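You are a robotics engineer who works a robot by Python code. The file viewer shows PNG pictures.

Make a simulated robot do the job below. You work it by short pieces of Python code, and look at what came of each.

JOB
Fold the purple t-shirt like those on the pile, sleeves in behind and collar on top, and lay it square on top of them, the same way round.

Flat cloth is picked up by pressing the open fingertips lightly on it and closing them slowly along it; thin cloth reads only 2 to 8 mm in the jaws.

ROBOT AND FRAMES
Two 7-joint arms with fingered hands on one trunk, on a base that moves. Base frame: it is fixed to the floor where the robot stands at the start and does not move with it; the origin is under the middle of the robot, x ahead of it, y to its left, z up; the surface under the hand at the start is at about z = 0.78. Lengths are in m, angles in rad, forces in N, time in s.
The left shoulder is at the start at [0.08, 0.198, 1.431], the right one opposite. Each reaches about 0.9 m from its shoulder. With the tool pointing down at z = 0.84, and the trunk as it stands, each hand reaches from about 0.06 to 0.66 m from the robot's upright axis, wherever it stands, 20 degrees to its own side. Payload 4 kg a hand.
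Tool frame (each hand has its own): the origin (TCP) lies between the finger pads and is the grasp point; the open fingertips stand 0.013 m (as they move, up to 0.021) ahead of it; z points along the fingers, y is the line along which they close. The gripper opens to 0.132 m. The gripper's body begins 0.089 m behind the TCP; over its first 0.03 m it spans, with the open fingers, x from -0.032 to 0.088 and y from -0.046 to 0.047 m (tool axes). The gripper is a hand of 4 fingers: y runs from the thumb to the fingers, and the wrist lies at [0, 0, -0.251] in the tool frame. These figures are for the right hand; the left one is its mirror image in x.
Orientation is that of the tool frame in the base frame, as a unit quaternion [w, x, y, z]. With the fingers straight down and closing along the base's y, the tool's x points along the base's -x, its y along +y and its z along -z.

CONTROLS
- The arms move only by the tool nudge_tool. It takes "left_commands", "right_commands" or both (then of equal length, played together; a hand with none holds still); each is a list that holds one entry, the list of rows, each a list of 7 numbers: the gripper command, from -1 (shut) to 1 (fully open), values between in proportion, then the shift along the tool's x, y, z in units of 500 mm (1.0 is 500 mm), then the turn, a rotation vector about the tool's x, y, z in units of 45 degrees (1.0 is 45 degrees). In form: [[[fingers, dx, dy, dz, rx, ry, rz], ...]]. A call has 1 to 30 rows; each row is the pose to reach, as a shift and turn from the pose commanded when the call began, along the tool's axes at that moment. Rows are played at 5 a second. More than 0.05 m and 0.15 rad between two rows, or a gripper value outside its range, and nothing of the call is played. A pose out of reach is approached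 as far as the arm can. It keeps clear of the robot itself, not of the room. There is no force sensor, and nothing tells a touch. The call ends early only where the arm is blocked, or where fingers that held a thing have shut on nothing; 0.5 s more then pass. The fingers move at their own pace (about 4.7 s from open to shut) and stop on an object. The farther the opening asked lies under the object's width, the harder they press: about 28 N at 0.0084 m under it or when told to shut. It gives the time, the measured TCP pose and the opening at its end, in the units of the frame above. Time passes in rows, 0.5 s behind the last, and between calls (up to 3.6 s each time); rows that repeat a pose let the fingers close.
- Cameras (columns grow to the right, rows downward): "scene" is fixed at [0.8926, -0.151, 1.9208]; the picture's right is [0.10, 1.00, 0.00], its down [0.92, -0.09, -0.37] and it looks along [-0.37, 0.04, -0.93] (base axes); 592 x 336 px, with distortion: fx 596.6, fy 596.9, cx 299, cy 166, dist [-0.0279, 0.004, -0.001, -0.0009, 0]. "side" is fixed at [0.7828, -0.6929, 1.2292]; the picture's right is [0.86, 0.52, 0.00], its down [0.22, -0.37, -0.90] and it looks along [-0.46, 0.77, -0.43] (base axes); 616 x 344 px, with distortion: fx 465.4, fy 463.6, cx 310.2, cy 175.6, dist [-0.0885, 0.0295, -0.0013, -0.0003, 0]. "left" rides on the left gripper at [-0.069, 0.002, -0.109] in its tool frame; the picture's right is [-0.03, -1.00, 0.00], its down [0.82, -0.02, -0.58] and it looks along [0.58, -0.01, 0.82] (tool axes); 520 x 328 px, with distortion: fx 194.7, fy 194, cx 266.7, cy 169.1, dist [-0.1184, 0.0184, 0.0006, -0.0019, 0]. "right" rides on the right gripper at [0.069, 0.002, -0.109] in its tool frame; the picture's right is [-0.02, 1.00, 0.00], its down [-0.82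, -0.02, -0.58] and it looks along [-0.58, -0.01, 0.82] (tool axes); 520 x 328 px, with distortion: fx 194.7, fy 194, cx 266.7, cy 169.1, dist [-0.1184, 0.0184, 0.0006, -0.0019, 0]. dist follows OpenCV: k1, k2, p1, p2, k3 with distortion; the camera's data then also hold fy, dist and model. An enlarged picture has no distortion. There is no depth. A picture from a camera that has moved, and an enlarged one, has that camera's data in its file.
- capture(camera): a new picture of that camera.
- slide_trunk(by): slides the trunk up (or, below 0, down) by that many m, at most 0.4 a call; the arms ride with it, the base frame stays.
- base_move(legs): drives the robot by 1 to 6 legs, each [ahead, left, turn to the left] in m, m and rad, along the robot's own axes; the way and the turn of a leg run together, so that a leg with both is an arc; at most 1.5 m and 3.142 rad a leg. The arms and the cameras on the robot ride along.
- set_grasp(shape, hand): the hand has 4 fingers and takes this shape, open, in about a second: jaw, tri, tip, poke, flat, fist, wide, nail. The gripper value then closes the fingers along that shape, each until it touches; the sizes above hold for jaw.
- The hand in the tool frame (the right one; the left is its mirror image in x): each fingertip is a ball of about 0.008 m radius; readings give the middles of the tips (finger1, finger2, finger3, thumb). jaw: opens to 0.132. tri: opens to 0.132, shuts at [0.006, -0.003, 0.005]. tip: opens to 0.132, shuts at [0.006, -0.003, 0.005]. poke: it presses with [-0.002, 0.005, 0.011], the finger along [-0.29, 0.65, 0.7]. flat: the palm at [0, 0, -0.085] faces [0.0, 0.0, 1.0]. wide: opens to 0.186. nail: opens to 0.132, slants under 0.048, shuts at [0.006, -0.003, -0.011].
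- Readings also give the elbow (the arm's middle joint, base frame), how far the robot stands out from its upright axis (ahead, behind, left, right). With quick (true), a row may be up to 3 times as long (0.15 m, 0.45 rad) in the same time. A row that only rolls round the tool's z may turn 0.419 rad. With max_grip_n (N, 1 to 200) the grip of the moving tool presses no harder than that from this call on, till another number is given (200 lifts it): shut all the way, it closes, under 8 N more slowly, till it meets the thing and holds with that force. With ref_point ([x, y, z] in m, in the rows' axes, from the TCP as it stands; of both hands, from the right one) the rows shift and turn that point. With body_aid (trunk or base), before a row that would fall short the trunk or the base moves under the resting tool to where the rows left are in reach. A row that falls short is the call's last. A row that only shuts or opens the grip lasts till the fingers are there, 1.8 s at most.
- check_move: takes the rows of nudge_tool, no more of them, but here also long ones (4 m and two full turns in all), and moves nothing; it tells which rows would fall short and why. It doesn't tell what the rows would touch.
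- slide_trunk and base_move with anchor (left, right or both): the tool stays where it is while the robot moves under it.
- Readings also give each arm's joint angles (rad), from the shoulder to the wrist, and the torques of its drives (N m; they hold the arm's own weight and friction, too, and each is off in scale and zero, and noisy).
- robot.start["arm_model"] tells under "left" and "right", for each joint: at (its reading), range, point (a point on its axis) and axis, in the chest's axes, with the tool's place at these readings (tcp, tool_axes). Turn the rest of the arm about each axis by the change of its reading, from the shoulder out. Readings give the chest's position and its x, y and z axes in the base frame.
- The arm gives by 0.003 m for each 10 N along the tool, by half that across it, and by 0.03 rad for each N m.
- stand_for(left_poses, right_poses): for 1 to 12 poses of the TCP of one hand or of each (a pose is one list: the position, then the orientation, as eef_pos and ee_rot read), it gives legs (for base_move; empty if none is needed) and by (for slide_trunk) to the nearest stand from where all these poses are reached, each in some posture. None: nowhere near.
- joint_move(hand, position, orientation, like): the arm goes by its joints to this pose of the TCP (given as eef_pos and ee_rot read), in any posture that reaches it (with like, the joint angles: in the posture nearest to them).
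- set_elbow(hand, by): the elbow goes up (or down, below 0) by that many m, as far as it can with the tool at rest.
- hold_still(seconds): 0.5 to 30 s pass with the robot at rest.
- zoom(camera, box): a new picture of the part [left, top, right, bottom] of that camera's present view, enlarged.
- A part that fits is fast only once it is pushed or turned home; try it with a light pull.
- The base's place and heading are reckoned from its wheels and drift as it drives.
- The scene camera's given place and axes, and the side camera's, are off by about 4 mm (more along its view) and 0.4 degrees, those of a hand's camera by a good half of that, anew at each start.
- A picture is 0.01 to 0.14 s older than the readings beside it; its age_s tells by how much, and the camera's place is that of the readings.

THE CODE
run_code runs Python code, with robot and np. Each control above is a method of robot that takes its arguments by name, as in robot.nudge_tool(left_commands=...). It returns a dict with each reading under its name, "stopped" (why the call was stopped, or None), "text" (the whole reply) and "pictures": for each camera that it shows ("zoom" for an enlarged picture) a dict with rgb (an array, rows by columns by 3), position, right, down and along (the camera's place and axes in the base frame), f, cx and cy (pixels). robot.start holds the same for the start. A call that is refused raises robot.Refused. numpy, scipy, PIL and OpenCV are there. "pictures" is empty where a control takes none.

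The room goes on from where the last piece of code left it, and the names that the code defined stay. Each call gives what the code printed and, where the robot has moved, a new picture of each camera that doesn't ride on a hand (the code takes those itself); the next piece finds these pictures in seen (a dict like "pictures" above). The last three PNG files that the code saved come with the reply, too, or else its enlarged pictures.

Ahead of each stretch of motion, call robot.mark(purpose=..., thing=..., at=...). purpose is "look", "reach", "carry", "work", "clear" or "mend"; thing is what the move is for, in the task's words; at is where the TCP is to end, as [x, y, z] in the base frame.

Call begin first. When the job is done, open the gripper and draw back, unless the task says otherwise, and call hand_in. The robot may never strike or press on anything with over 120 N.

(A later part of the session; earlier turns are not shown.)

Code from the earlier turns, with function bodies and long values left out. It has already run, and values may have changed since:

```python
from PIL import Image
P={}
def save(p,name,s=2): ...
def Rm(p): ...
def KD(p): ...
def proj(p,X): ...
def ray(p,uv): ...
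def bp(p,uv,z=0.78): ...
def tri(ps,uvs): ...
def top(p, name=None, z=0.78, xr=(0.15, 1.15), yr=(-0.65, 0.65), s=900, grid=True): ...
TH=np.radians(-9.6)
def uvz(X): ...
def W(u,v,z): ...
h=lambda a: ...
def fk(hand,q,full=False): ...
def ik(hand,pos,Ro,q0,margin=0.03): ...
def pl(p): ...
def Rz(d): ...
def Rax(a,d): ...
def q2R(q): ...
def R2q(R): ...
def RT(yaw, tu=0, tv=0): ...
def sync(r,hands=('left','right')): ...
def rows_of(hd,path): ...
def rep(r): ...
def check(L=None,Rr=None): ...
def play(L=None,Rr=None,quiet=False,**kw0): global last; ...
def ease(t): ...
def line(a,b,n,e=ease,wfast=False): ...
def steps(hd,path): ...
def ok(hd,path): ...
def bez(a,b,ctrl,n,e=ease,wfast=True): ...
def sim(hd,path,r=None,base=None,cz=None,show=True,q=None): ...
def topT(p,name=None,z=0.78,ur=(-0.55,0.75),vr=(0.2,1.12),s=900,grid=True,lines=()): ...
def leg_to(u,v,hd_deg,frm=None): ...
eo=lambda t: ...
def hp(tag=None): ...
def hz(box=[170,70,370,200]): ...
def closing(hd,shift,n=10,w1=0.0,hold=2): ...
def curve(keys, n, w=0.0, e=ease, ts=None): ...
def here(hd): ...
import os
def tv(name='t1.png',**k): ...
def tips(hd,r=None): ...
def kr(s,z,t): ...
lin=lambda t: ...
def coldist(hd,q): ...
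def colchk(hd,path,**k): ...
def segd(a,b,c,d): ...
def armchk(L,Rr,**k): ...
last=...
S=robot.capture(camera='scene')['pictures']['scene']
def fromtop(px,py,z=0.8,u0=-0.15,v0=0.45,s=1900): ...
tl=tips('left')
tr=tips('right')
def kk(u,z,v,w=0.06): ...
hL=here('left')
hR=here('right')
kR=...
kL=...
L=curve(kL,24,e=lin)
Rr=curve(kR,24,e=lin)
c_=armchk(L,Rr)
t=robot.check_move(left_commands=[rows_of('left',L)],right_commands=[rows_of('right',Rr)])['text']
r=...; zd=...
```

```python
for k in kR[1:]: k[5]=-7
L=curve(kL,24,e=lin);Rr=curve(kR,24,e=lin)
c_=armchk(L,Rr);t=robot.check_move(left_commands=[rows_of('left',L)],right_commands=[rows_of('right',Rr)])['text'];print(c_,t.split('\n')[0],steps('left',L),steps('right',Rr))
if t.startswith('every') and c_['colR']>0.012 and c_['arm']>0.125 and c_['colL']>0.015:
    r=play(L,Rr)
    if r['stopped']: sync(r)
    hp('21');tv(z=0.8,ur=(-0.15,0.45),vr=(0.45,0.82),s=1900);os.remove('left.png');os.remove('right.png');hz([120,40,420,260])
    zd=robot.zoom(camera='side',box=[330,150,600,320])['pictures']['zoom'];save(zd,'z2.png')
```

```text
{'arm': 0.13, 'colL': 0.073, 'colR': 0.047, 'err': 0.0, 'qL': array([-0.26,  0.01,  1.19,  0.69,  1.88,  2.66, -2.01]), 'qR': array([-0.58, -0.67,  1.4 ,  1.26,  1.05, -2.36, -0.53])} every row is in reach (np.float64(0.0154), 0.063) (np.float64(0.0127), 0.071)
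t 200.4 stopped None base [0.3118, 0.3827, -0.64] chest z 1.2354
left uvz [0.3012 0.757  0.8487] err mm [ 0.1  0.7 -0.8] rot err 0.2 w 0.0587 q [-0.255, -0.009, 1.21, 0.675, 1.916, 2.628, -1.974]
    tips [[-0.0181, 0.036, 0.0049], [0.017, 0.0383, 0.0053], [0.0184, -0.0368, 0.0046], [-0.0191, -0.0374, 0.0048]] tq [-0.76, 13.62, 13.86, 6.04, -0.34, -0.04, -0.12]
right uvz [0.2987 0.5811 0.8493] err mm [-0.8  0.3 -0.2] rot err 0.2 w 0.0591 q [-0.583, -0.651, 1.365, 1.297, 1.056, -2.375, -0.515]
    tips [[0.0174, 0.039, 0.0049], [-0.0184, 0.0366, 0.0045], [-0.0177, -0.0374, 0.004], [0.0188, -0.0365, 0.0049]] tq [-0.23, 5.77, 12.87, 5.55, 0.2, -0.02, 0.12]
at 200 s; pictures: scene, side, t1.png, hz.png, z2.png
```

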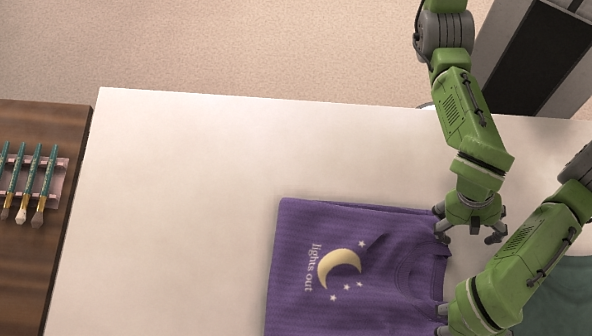

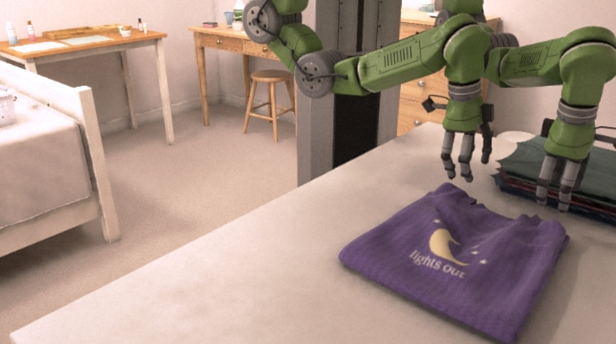

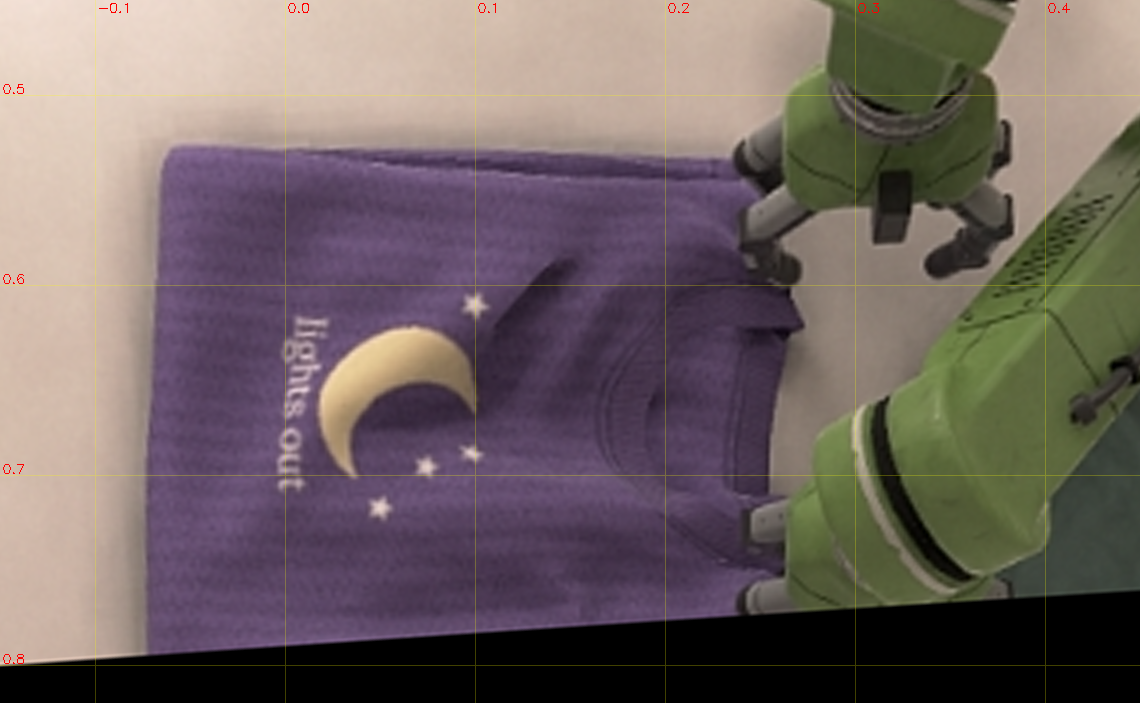

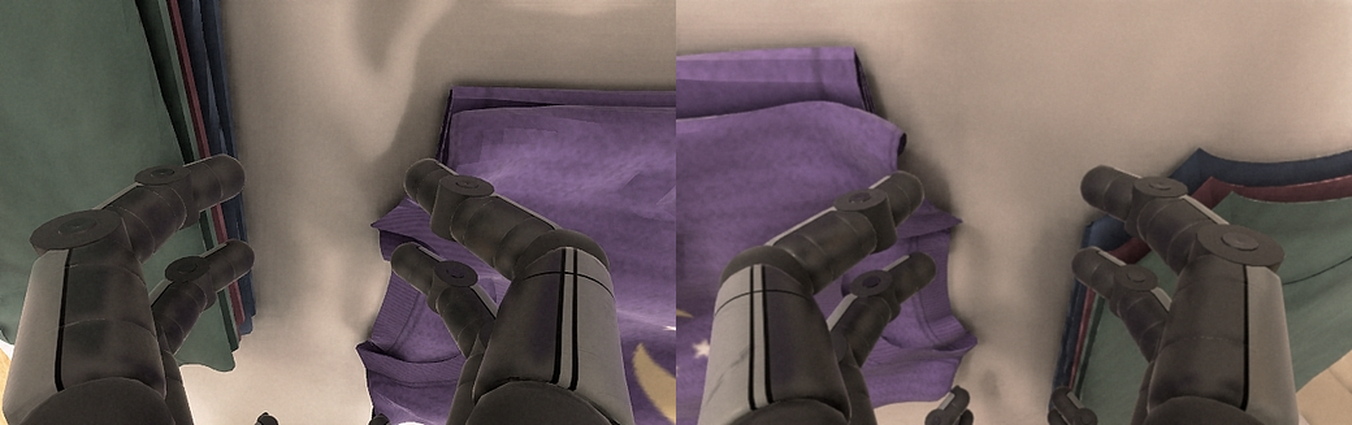

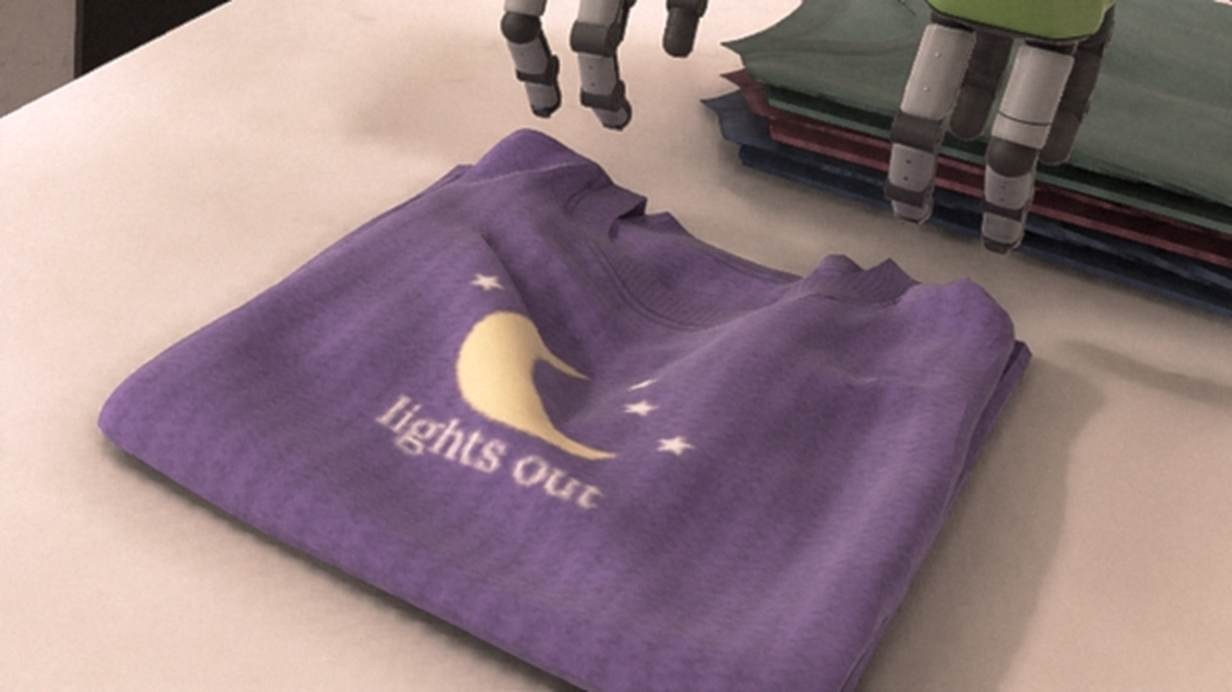

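```python
a=topT(P['right21'],None,z=0.787,vr=(0.49,0.69),ur=(0.12,0.34),s=2600);b=topT(P['left21'],None,z=0.787,vr=(0.65,0.85),ur=(0.12,0.34),s=2600)
Image.fromarray(np.hstack([a[:520],b[:520]])).save('t2.png')
save(P['right21'],'right.png');save(P['left21'],'left.png')
```

```text
at 200 s; pictures: t2.png, right.png, left.png
```

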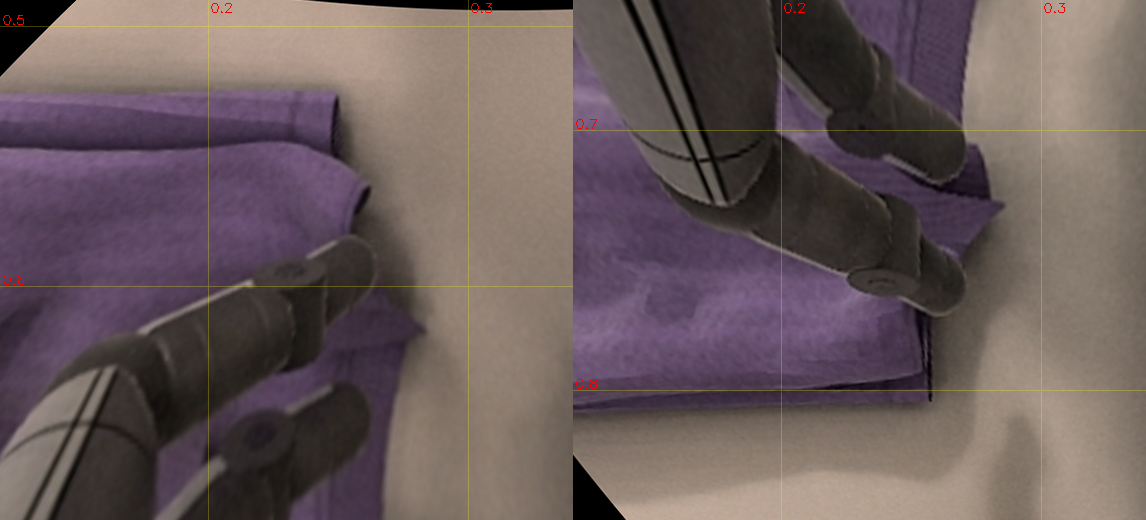

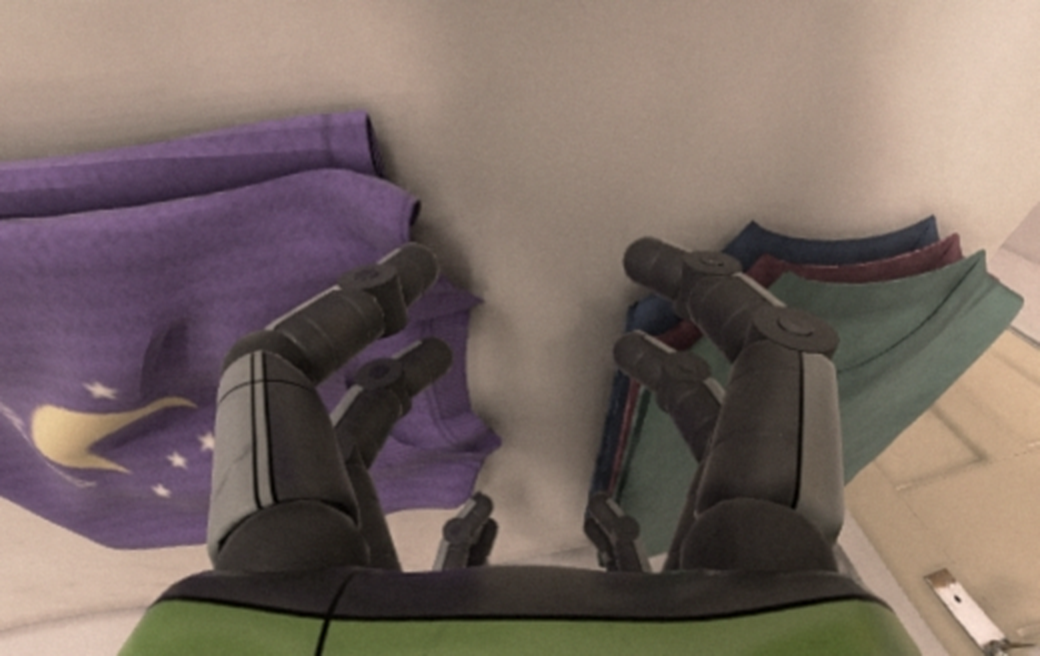

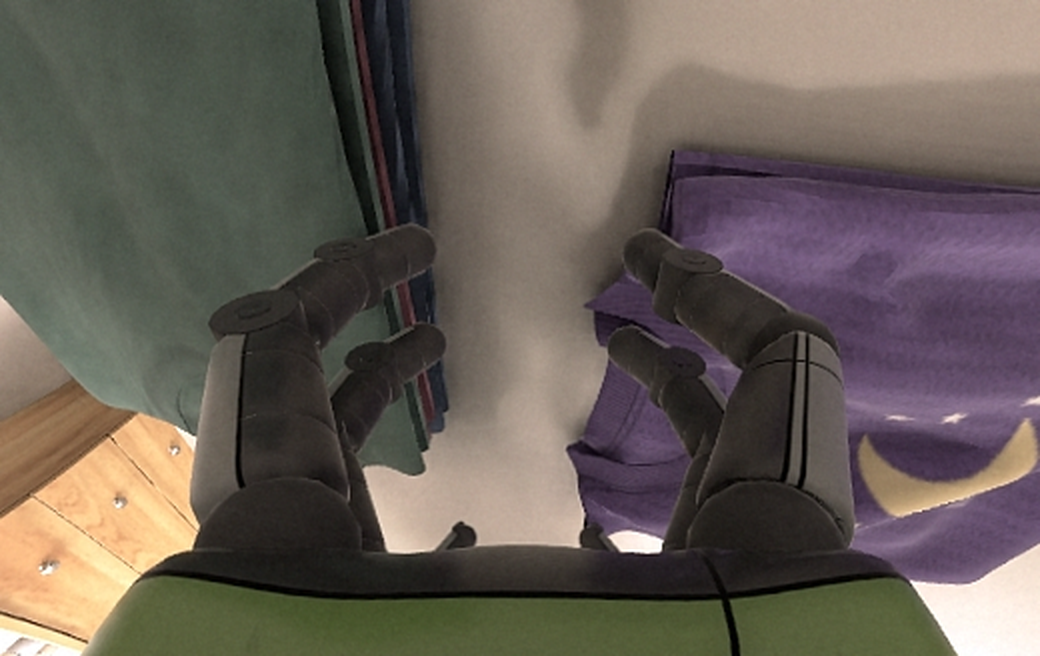

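```python
robot.mark(purpose='reach',thing='collar end of the folded purple t-shirt, all layers',at=W(0.247,0.571,0.798).round(3).tolist())
x,y,t=last['robot x, y, heading'];b=uvz(np.array([x,y,0]))[0];print(b)
r=robot.base_move(legs=[leg_to(b[0]+0.09,b[1],np.degrees(t-TH))],anchor='both');last=r;rep(r);sync(r)
def bite(ui,zi,uo,zo,v):
    tau=np.degrees(np.arctan2(zi-zo,uo-ui));d=np.hypot(zi-zo,uo-ui)
    return [(ui+uo)/2+0.005*np.sin(np.radians(tau)),v,(zi+zo)/2+0.005*np.cos(np.radians(tau)),0,tau,0,max(0,d-0.016)]
bR_=bite(0.210,0.7995,0.282,0.786,0.571);bL_=bite(0.216,0.7995,0.288,0.786,0.764);print(bR_,bL_)
def up(k,dz,du=0): k=list(k);k[2]+=dz;k[0]+=du;return k
kR=[here('right')+[0,-10,-7,0.06],up(bR_,0.045,0.008),up(bR_,0.012),bR_]
kL=[here('left')+[0,-10,0,0.06],up(bL_,0.045,0.008),up(bL_,0.012),bL_]
L=curve(kL,12,e=lin,ts=[0,0.42,0.72,1]);Rr=curve(kR,12,e=lin,ts=[0,0.42,0.72,1])
L=[(p,R,bL_[6]) for p,R,w in L];Rr=[(p,R,bR_[6]) for p,R,w in Rr]
c_=armchk(L,Rr);t=robot.check_move(left_commands=[rows_of('left',L)],right_commands=[rows_of('right',Rr)])['text'];print(c_,t.split('\n')[0],steps('left',L),steps('right',Rr))
if not r['stopped'] and t.startswith('every') and c_['colR']>0.012 and c_['arm']>0.125 and c_['colL']>0.015:
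    r=play(L,Rr)
    if r['stopped']: sync(r)
    hz([150,50,390,230]);print(tips('right'),tips('left'))
    zd=robot.zoom(camera='side',box=[400,160,600,270])['pictures']['zoom'];save(zd,'z2.png')
```

```text
[0.4293 0.2436 0.    ]
t 203.0 stopped None base [0.3267, 0.4773, -0.645] chest z 1.2353
left uvz [0.3004 0.7554 0.8495] err mm [-1.6  0.2  0. ] rot err 0.1 w 0.0587 q [-0.38, 0.358, 0.88, 0.586, 2.002, 2.545, -1.77]
    tips [[-0.0181, 0.036, 0.0049], [0.017, 0.0383, 0.0053], [0.0184, -0.0368, 0.0046], [-0.0191, -0.0374, 0.0048]] tq [-0.37, 15.99, 13.96, 6.27, -0.27, -0.06, -0.08]
right uvz [0.2982 0.5802 0.8493] err mm [-1.8  0.  -0.2] rot err 0.1 w 0.0591 q [-0.309, -0.648, 1.375, 1.278, 1.148, -2.452, -0.716]
    tips [[0.0174, 0.039, 0.0049], [-0.0184, 0.0366, 0.0045], [-0.0177, -0.0374, 0.004], [0.0188, -0.0365, 0.0049]] tq [-0.95, 5.53, 12.57, 5.95, 0.13, 0.08, 0.12]
[np.float64(0.24692144267525093), 0.571, np.float64(0.7976643609346716), 0, np.float64(10.619655276155104), 0, np.float64(0.05725469268244865)] [np.float64(0.2529214426752509), 0.764, np.float64(0.7976643609346716), 0, np.float64(10.619655276155104), 0, np.float64(0.05725469268244865)]
{'arm': 0.143, 'colL': 0.111, 'colR': 0.072, 'err': 0.0, 'qL': array([-0.31,  0.31,  0.62,  0.9 ,  2.56,  2.09, -1.47]), 'qR': array([-0.42, -0.51,  1.16,  1.26,  0.74, -2.43, -0.76])} every row is in reach (np.float64(0.0114), 0.108) (np.float64(0.0122), 0.114)
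t 205.5 stopped None base [0.3267, 0.4773, -0.645] chest z 1.2356
left uvz [0.254  0.764  0.8006] err mm [0.2 1.  2.9] rot err 0.2 w 0.0571 q [-0.314, 0.302, 0.611, 0.93, 2.55, 2.107, -1.475]
    tips [[-0.017, 0.0361, 0.0053], [0.0179, 0.0371, 0.0048], [0.0174, -0.0364, 0.0049], [-0.0191, -0.0374, 0.0048]] tq [-0.6, 13.79, 11.29, 4.65, 0.17, -0.04, -0.04]
right uvz [0.2477 0.5713 0.8007] err mm [0.4 0.8 3. ] rot err 0.1 w 0.0578 q [-0.428, -0.527, 1.19, 1.25, 0.733, -2.428, -0.757]
    tips [[0.0178, 0.0368, 0.005], [-0.0184, 0.0366, 0.0045], [-0.0184, -0.0363, 0.0052], [0.0188, -0.0365, 0.0049]] tq [0.27, 4.97, 9.46, 4.05, -0.43, -0.35, 0.02]
[[0.283  0.5535 0.7889]
 [0.2829 0.5897 0.7895]
 [0.2111 0.5897 0.8024]
 [0.211  0.5525 0.8026]] [[0.2885 0.7811 0.7888]
 [0.2895 0.7462 0.7889]
 [0.2173 0.7467 0.8025]
 [0.2164 0.7832 0.8029]]
at 206 s; pictures: scene, side, hz.png, z2.png
```

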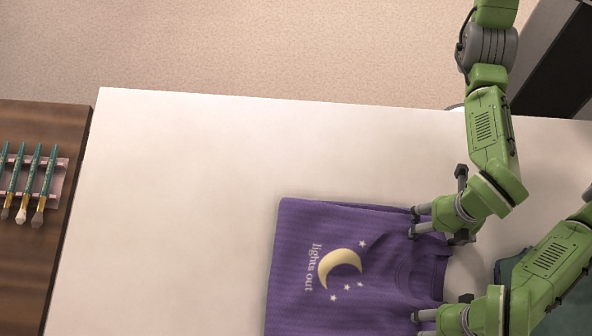

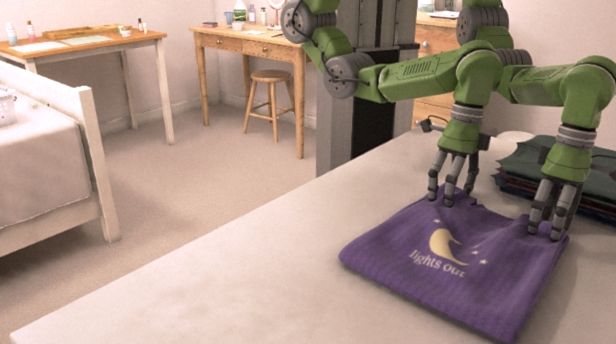

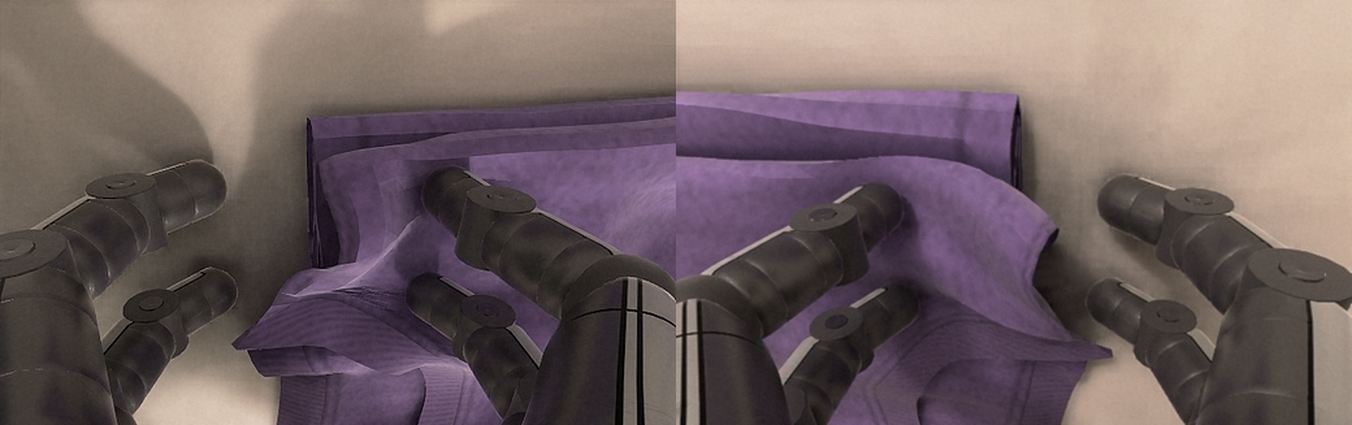

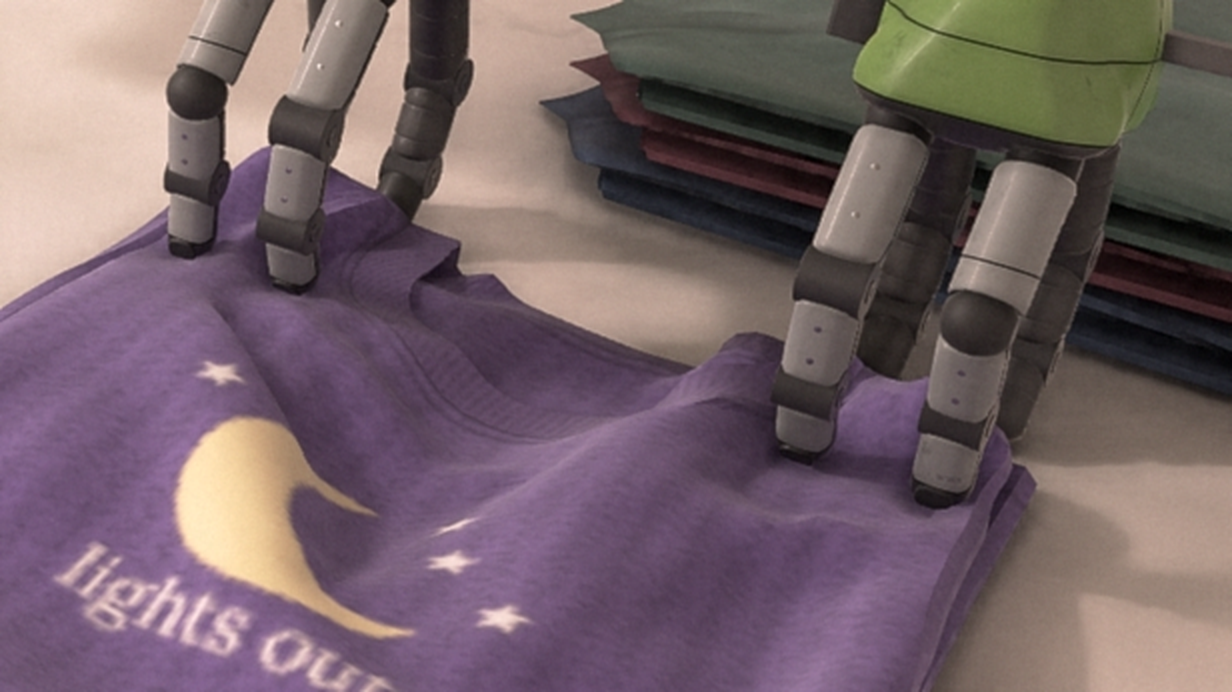

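```python
import inspect
print(bR_, bL_)
rep(last)
```

```text
[np.float64(0.24692144267525093), 0.571, np.float64(0.7976643609346716), 0, np.float64(10.619655276155104), 0, np.float64(0.05725469268244865)] [np.float64(0.2529214426752509), 0.764, np.float64(0.7976643609346716), 0, np.float64(10.619655276155104), 0, np.float64(0.05725469268244865)]
t 205.5 stopped None base [0.3267, 0.4773, -0.645] chest z 1.2356
left uvz [0.254  0.764  0.8006] err mm [0.2 1.  2.9] rot err 0.2 w 0.0571 q [-0.314, 0.302, 0.611, 0.93, 2.55, 2.107, -1.475]
    tips [[-0.017, 0.0361, 0.0053], [0.0179, 0.0371, 0.0048], [0.0174, -0.0364, 0.0049], [-0.0191, -0.0374, 0.0048]] tq [-0.6, 13.79, 11.29, 4.65, 0.17, -0.04, -0.04]
right uvz [0.2477 0.5713 0.8007] err mm [0.4 0.8 3. ] rot err 0.1 w 0.0578 q [-0.428, -0.527, 1.19, 1.25, 0.733, -2.428, -0.757]
    tips [[0.0178, 0.0368, 0.005], [-0.0184, 0.0366, 0.0045], [-0.0184, -0.0363, 0.0052], [0.0188, -0.0365, 0.0049]] tq [0.27, 4.97, 9.46, 4.05, -0.43, -0.35, 0.02]
at 206 s; pictures: none, as the robot has not moved
```

```python
hp('_pre')
p=robot.capture(camera='side')['pictures']['side'];save(p,'side.png')
print(tips('left'),tips('right'))
```

```text
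[[0.2885 0.7811 0.7888]
 [0.2895 0.7462 0.7889]
 [0.2173 0.7467 0.8025]
 [0.2164 0.7832 0.8029]] [[0.283  0.5535 0.7889]
 [0.2829 0.5897 0.7895]
 [0.2111 0.5897 0.8024]
 [0.211  0.5525 0.8026]]
at 206 s; pictures: left.png, right.png, side.png
```

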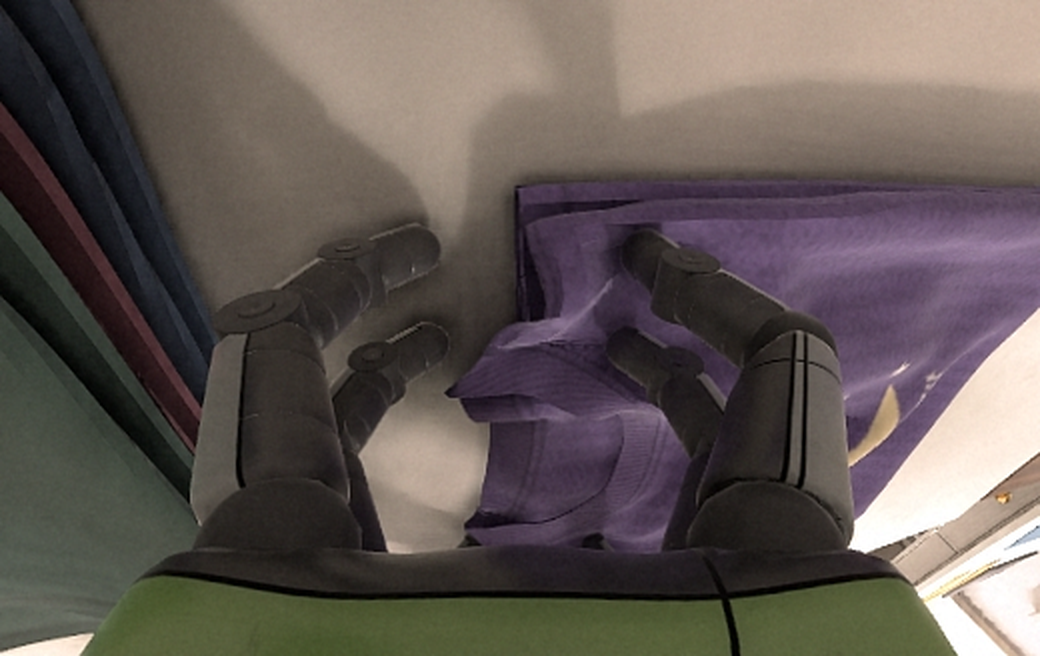

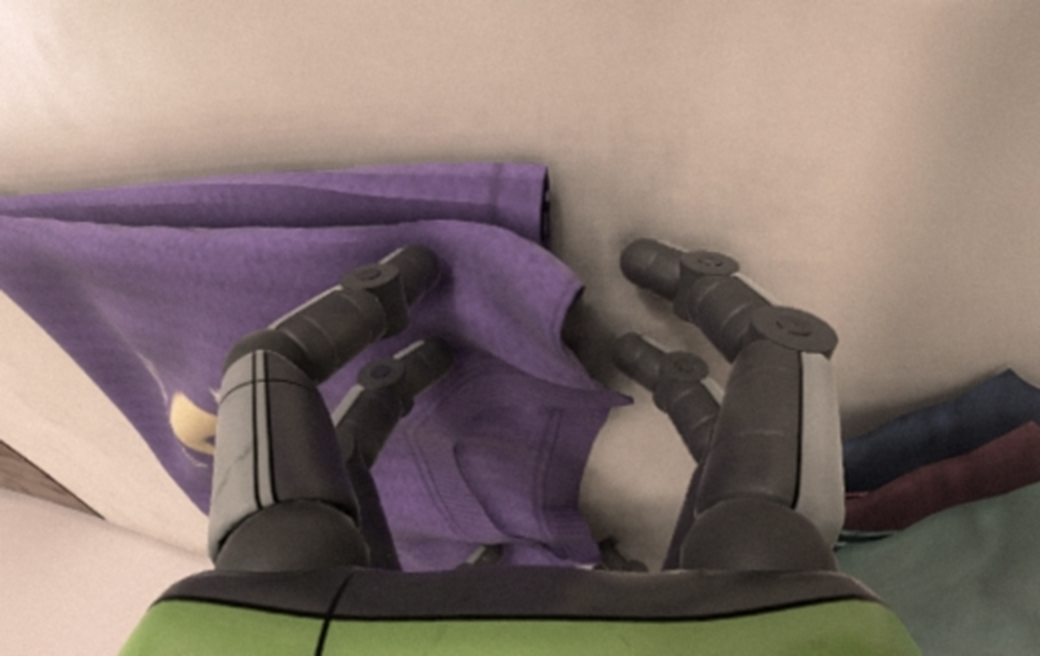

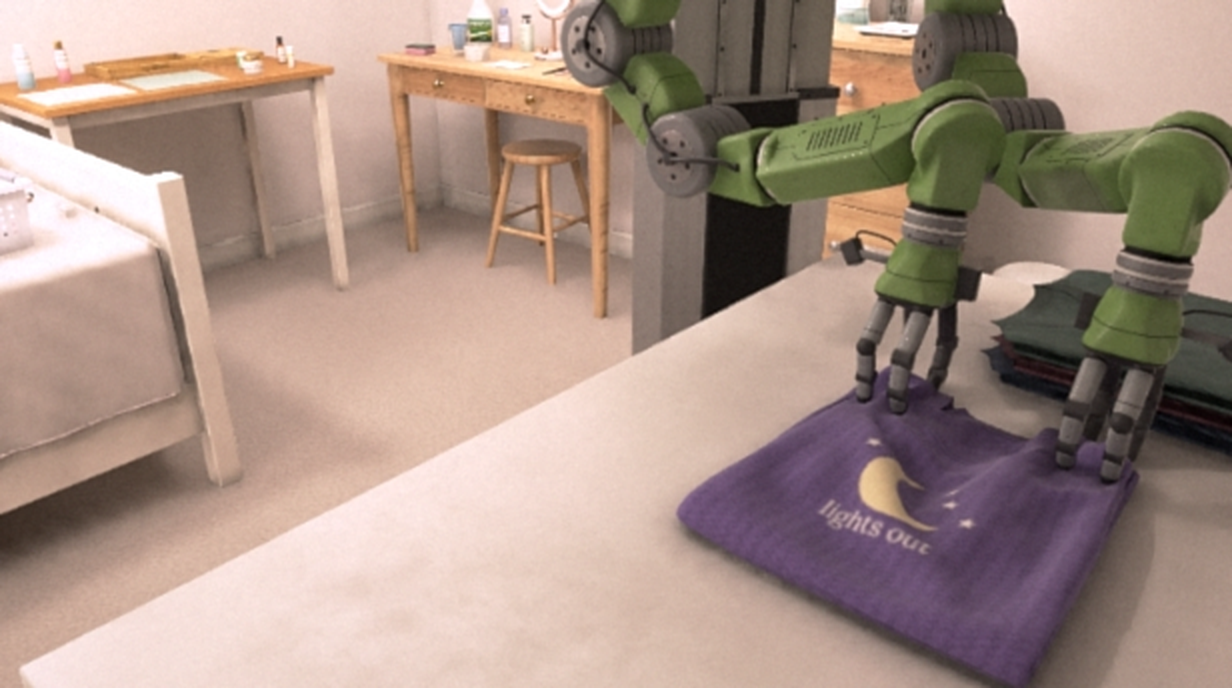

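```python
def bpath(ui,v,n=12):
    out=[];ks=[]
    for i in range(1,n+1):
        s=i/n;du=0.072+(0.0273-0.072)*s;zo=0.786+0.001*s
        k=bite(ui,0.7995,ui+du,zo,v);ks.append(k);out.append((W(*k[:3]),RT(*k[3:6]),k[6]))
    p,R,w=out[-1]
    for ww in (0.010,0.006,0.0,0.0,0.0): out.append((p,R,ww))
    return out,ks[-1]
Rr,kR=bpath(0.210,0.571);L,kL=bpath(0.216,0.764)
print(kR,kL,steps('left',L),steps('right',Rr))
print(armchk(L,Rr));check(L,Rr)
```

```text
[np.float64(0.22573155321009195), 0.571, np.float64(0.7977961122108408), 0, np.float64(24.60188100537218), 0, np.float64(0.014025655696420683)] [np.float64(0.23173155321009195), 0.764, np.float64(0.7977961122108408), 0, np.float64(24.60188100537218), 0, np.float64(0.014025655696420683)] (np.float64(0.0018), 0.044) (np.float64(0.0018), 0.044)
{'arm': 0.137, 'colL': 0.111, 'colR': 0.077, 'err': 0.0, 'qL': array([-0.26,  0.31,  0.38,  1.19,  2.83,  1.92, -1.4 ]), 'qR': array([-0.53, -0.48,  1.08,  1.28,  0.45, -2.38, -0.76])}
every row is in reach
left fingertips at the last pose, as now bent (base frame): [[0.815, 0.129, 0.779], [0.779, 0.135, 0.779], [0.768, 0.07, 0.809], [0.805, 0.063, 0.809]]
right fingertips at the last pose, as now bent (base frame): [[0.588, 0.161, 0.778], [0.624, 0.155, 0.778], [0.613, 0.089, 0.809], [0.577, 0.095, 0.809]]
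at 206 s; pictures: scene, side
```

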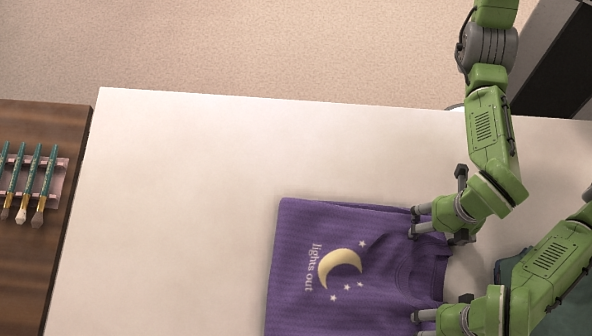

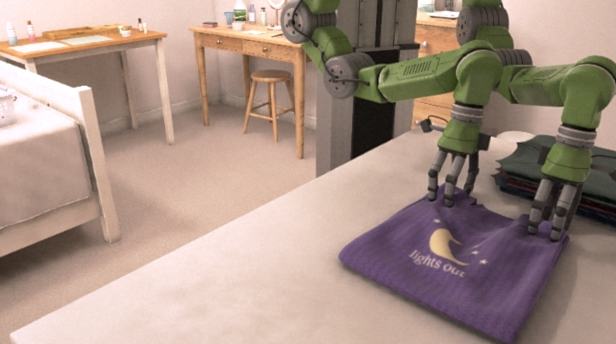

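```python
robot.mark(purpose='reach',thing='purple t-shirt (folded, shoulder end, all layers)',at=[float(x) for x in Rr[-1][0]])
r=play(L,Rr)
hp('_b1');hz([170,70,370,200])
print(tips('left'),tips('right'))
```

```text
t 209.6 stopped None base [0.3267, 0.4772, -0.645] chest z 1.2354
left uvz [0.2321 0.764  0.7995] err mm [0.1 0.3 1.7] rot err 0.4 w 0.0089 q [-0.26, 0.216, 0.56, 1.082, 2.854, 1.881, -1.393]
    tips [[-0.0183, 0.0059, 0.0028], [0.0178, 0.0082, 0.0032], [0.0179, -0.0088, 0.0029], [-0.0184, -0.0094, 0.0039]] tq [-0.56, 13.05, 11.4, 5.21, -0.11, -0.06, -0.07]
right uvz [0.2264 0.5712 0.7996] err mm [0.4 0.7 1.8] rot err 0.4 w 0.0109 q [-0.534, -0.497, 1.1, 1.281, 0.447, -2.384, -0.747]
    tips [[0.018, 0.0055, 0.0018], [-0.0182, 0.0068, 0.0019], [-0.0179, -0.0095, 0.0028], [0.0177, -0.0106, 0.0046]] tq [-0.44, 5.38, 10.29, 4.56, -0.09, -0.16, 0.08]
[[0.2362 0.7823 0.7946]
 [0.2381 0.7462 0.7931]
 [0.2229 0.7461 0.8005]
 [0.2219 0.7824 0.8   ]] [[0.2307 0.5533 0.7956]
 [0.2318 0.5895 0.7952]
 [0.2166 0.5891 0.8011]
 [0.2149 0.5535 0.7997]]
at 211 s; pictures: scene, side, left.png, right.png, hz.png
```

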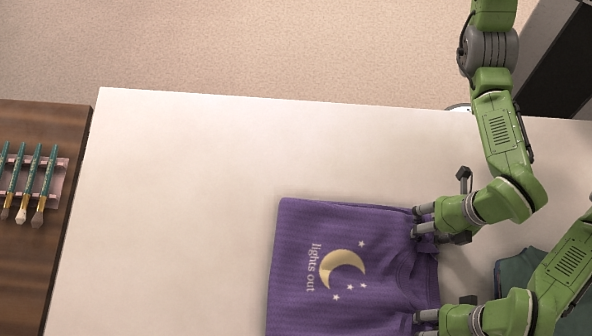

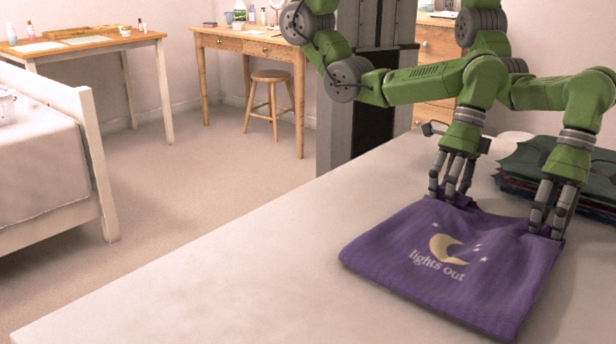

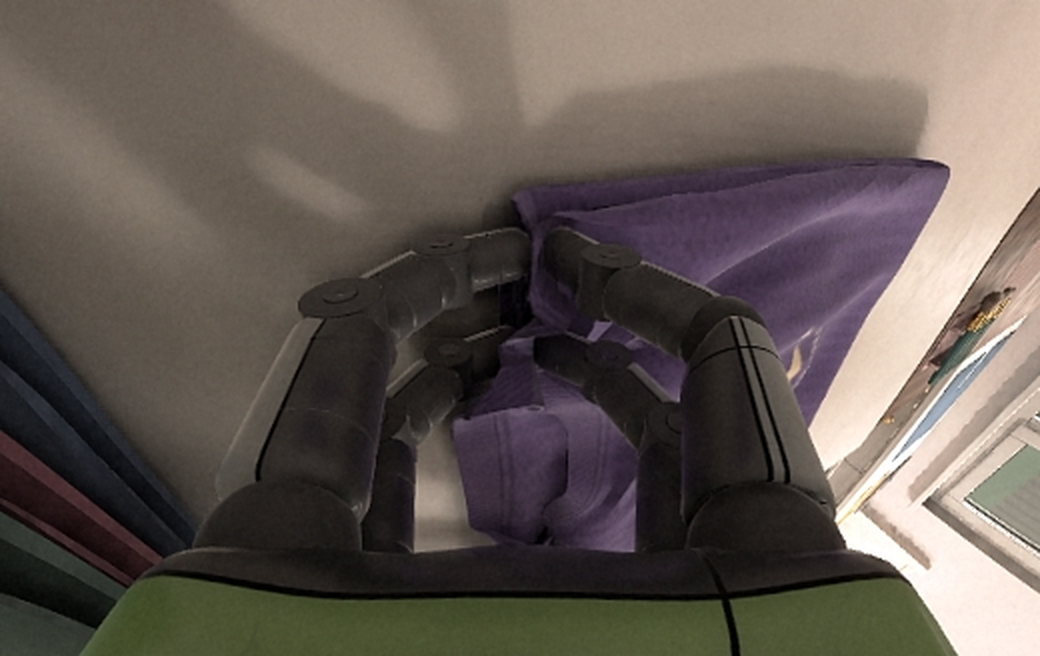

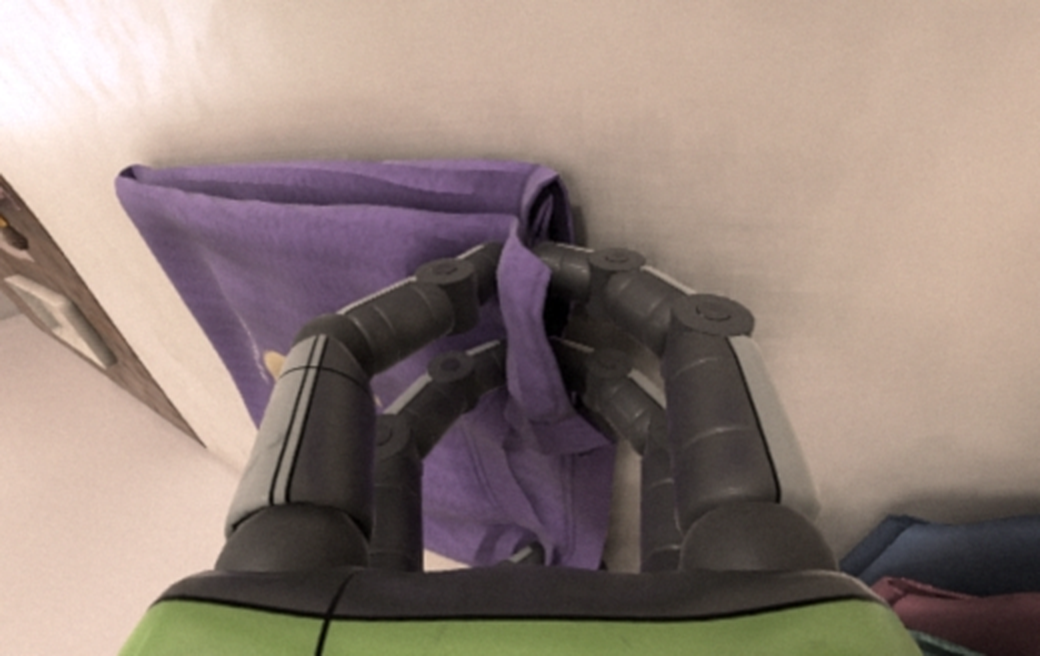

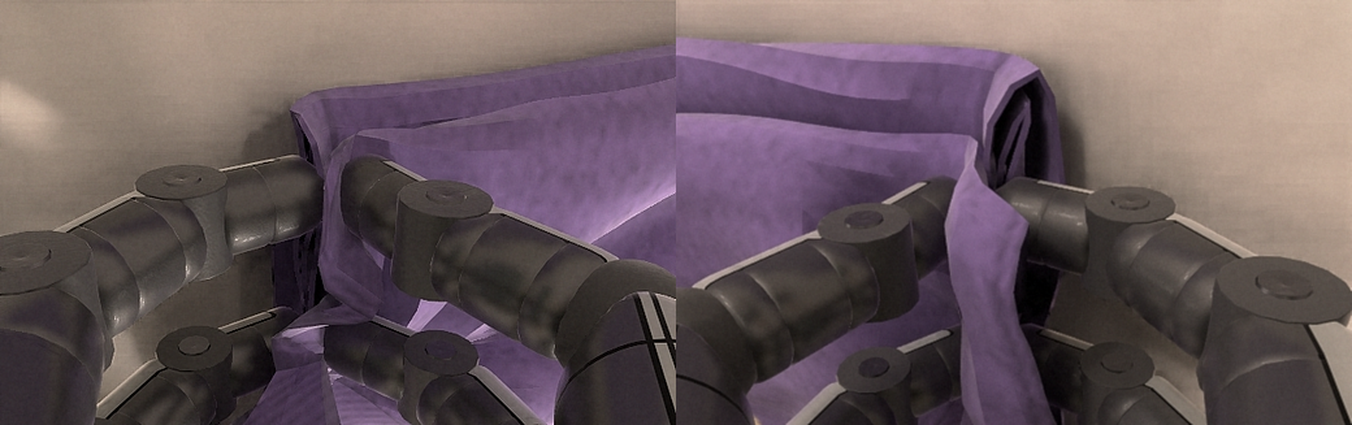

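```python
a=robot.zoom(camera='left',box=[225,85,315,195])['pictures']['zoom']['rgb']
b=robot.zoom(camera='right',box=[225,70,315,200])['pictures']['zoom']['rgb']
def gam(a,g=0.55): return (255*(a/255.)**g).astype(np.uint8)
Image.fromarray(gam(a)).resize((a.shape[1]*2,a.shape[0]*2),Image.LANCZOS).save('a.png')
Image.fromarray(gam(b)).resize((b.shape[1]*2,b.shape[0]*2),Image.LANCZOS).save('b.png')
c=robot.zoom(camera='side',box=[400,160,600,272])['pictures']['zoom']['rgb']
Image.fromarray(gam(c,0.7)).resize((c.shape[1]*2,c.shape[0]*2),Image.LANCZOS).save('c.png')
```

```text
at 211 s; pictures: a.png, b.png, c.png
```

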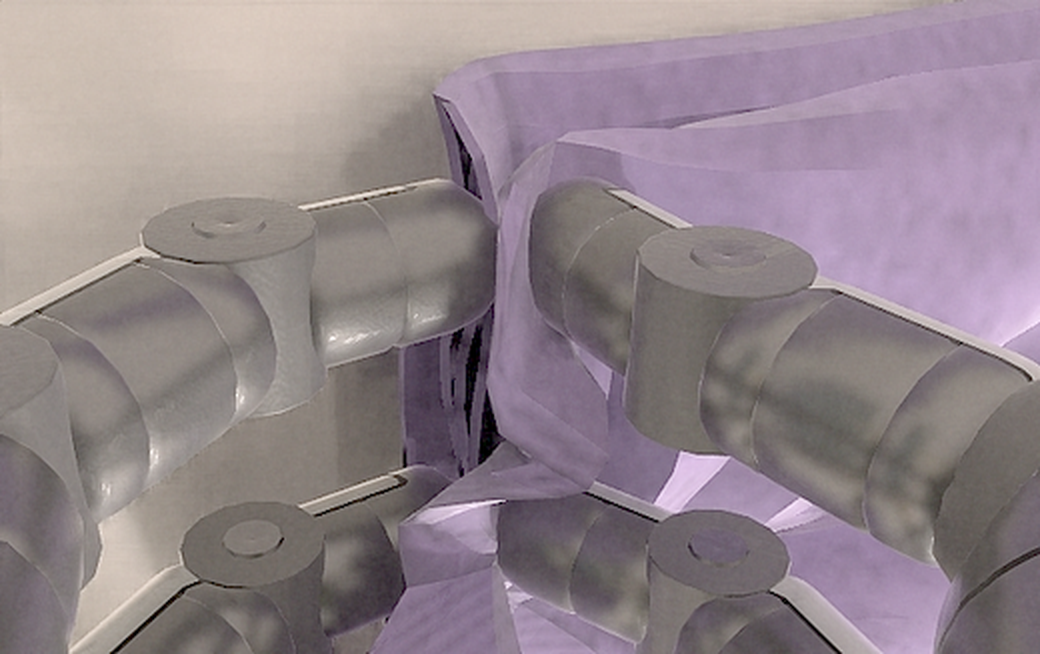

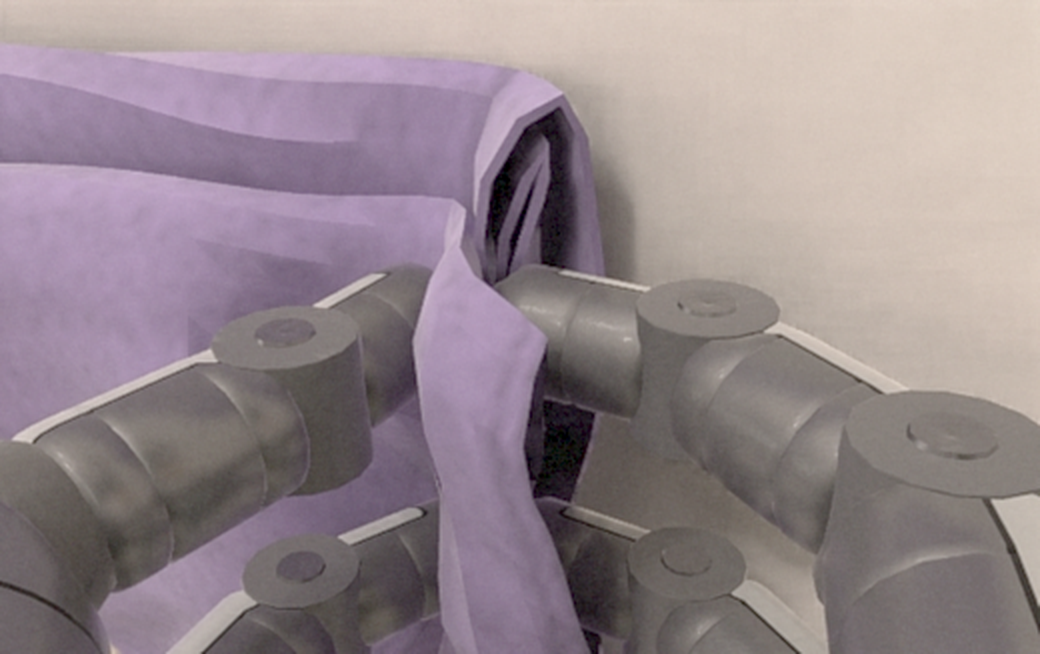

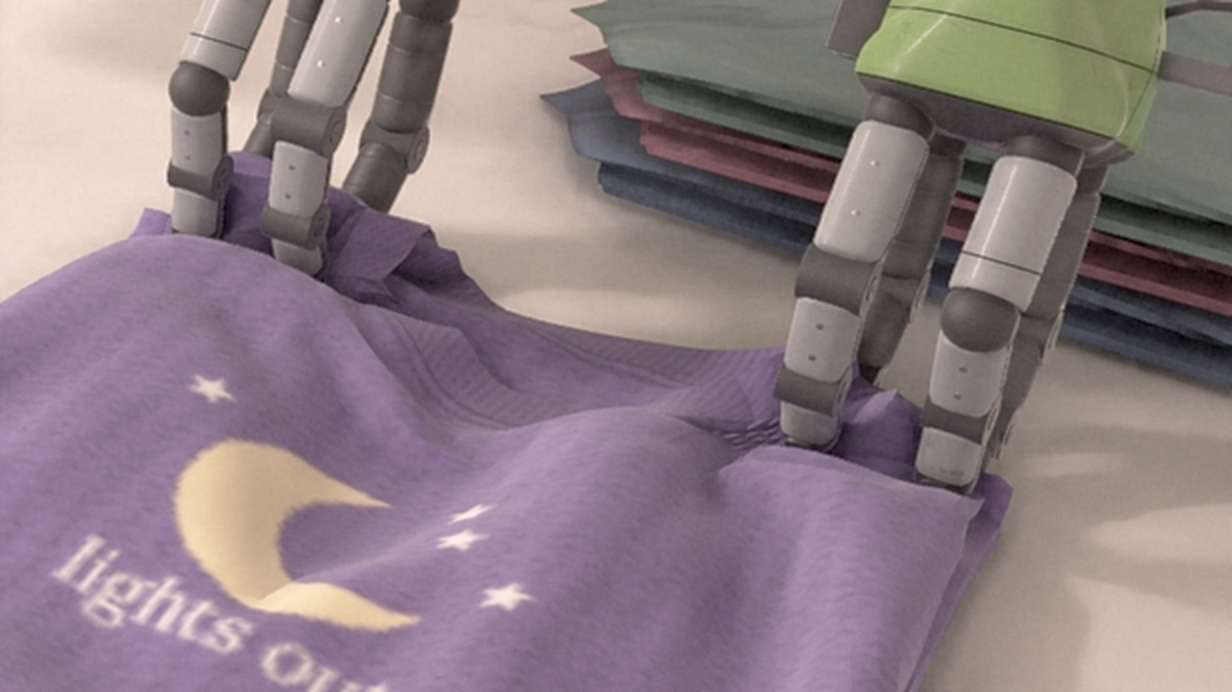

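```python
ps=robot.capture(camera='side')['pictures']['side'];P['side_b1']=ps
topT(ps,'t1.png',z=0.79,ur=(-0.15,0.35),vr=(0.45,0.9),s=1800)
zs=robot.zoom(camera='side',box=[466,110,616,194])['pictures']['zoom'];P['side_pile']=zs;save(zs,'zs.png',2)
print([k for k in P.keys()])
tv('t2.png',z=0.79,ur=(-0.15,0.45),vr=(0.45,0.85),s=1600)
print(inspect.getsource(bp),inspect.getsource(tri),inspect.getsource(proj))
```

```text
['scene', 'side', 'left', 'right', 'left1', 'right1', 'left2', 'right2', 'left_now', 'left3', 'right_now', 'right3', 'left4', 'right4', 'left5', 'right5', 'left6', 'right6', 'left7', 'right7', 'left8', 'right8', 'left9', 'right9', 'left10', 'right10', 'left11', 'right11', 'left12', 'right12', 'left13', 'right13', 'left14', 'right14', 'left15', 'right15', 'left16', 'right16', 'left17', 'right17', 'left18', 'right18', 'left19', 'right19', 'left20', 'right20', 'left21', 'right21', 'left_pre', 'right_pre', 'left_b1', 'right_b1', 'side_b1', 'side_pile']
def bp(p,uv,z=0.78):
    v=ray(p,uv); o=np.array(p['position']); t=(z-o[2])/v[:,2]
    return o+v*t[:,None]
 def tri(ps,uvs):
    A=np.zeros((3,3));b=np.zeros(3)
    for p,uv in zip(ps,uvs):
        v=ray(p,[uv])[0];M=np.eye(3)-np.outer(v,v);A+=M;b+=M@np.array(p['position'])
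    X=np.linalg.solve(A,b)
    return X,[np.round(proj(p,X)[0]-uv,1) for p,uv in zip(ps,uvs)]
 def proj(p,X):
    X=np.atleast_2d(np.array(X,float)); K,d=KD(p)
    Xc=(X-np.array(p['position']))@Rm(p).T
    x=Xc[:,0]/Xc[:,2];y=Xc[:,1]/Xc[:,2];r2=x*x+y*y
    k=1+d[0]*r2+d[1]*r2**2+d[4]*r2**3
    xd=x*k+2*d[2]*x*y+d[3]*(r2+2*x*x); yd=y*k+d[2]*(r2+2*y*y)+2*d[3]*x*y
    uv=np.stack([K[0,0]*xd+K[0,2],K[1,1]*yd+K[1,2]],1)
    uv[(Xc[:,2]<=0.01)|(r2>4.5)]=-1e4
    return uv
at 211 s; pictures: t1.png, zs.png, t2.png
```

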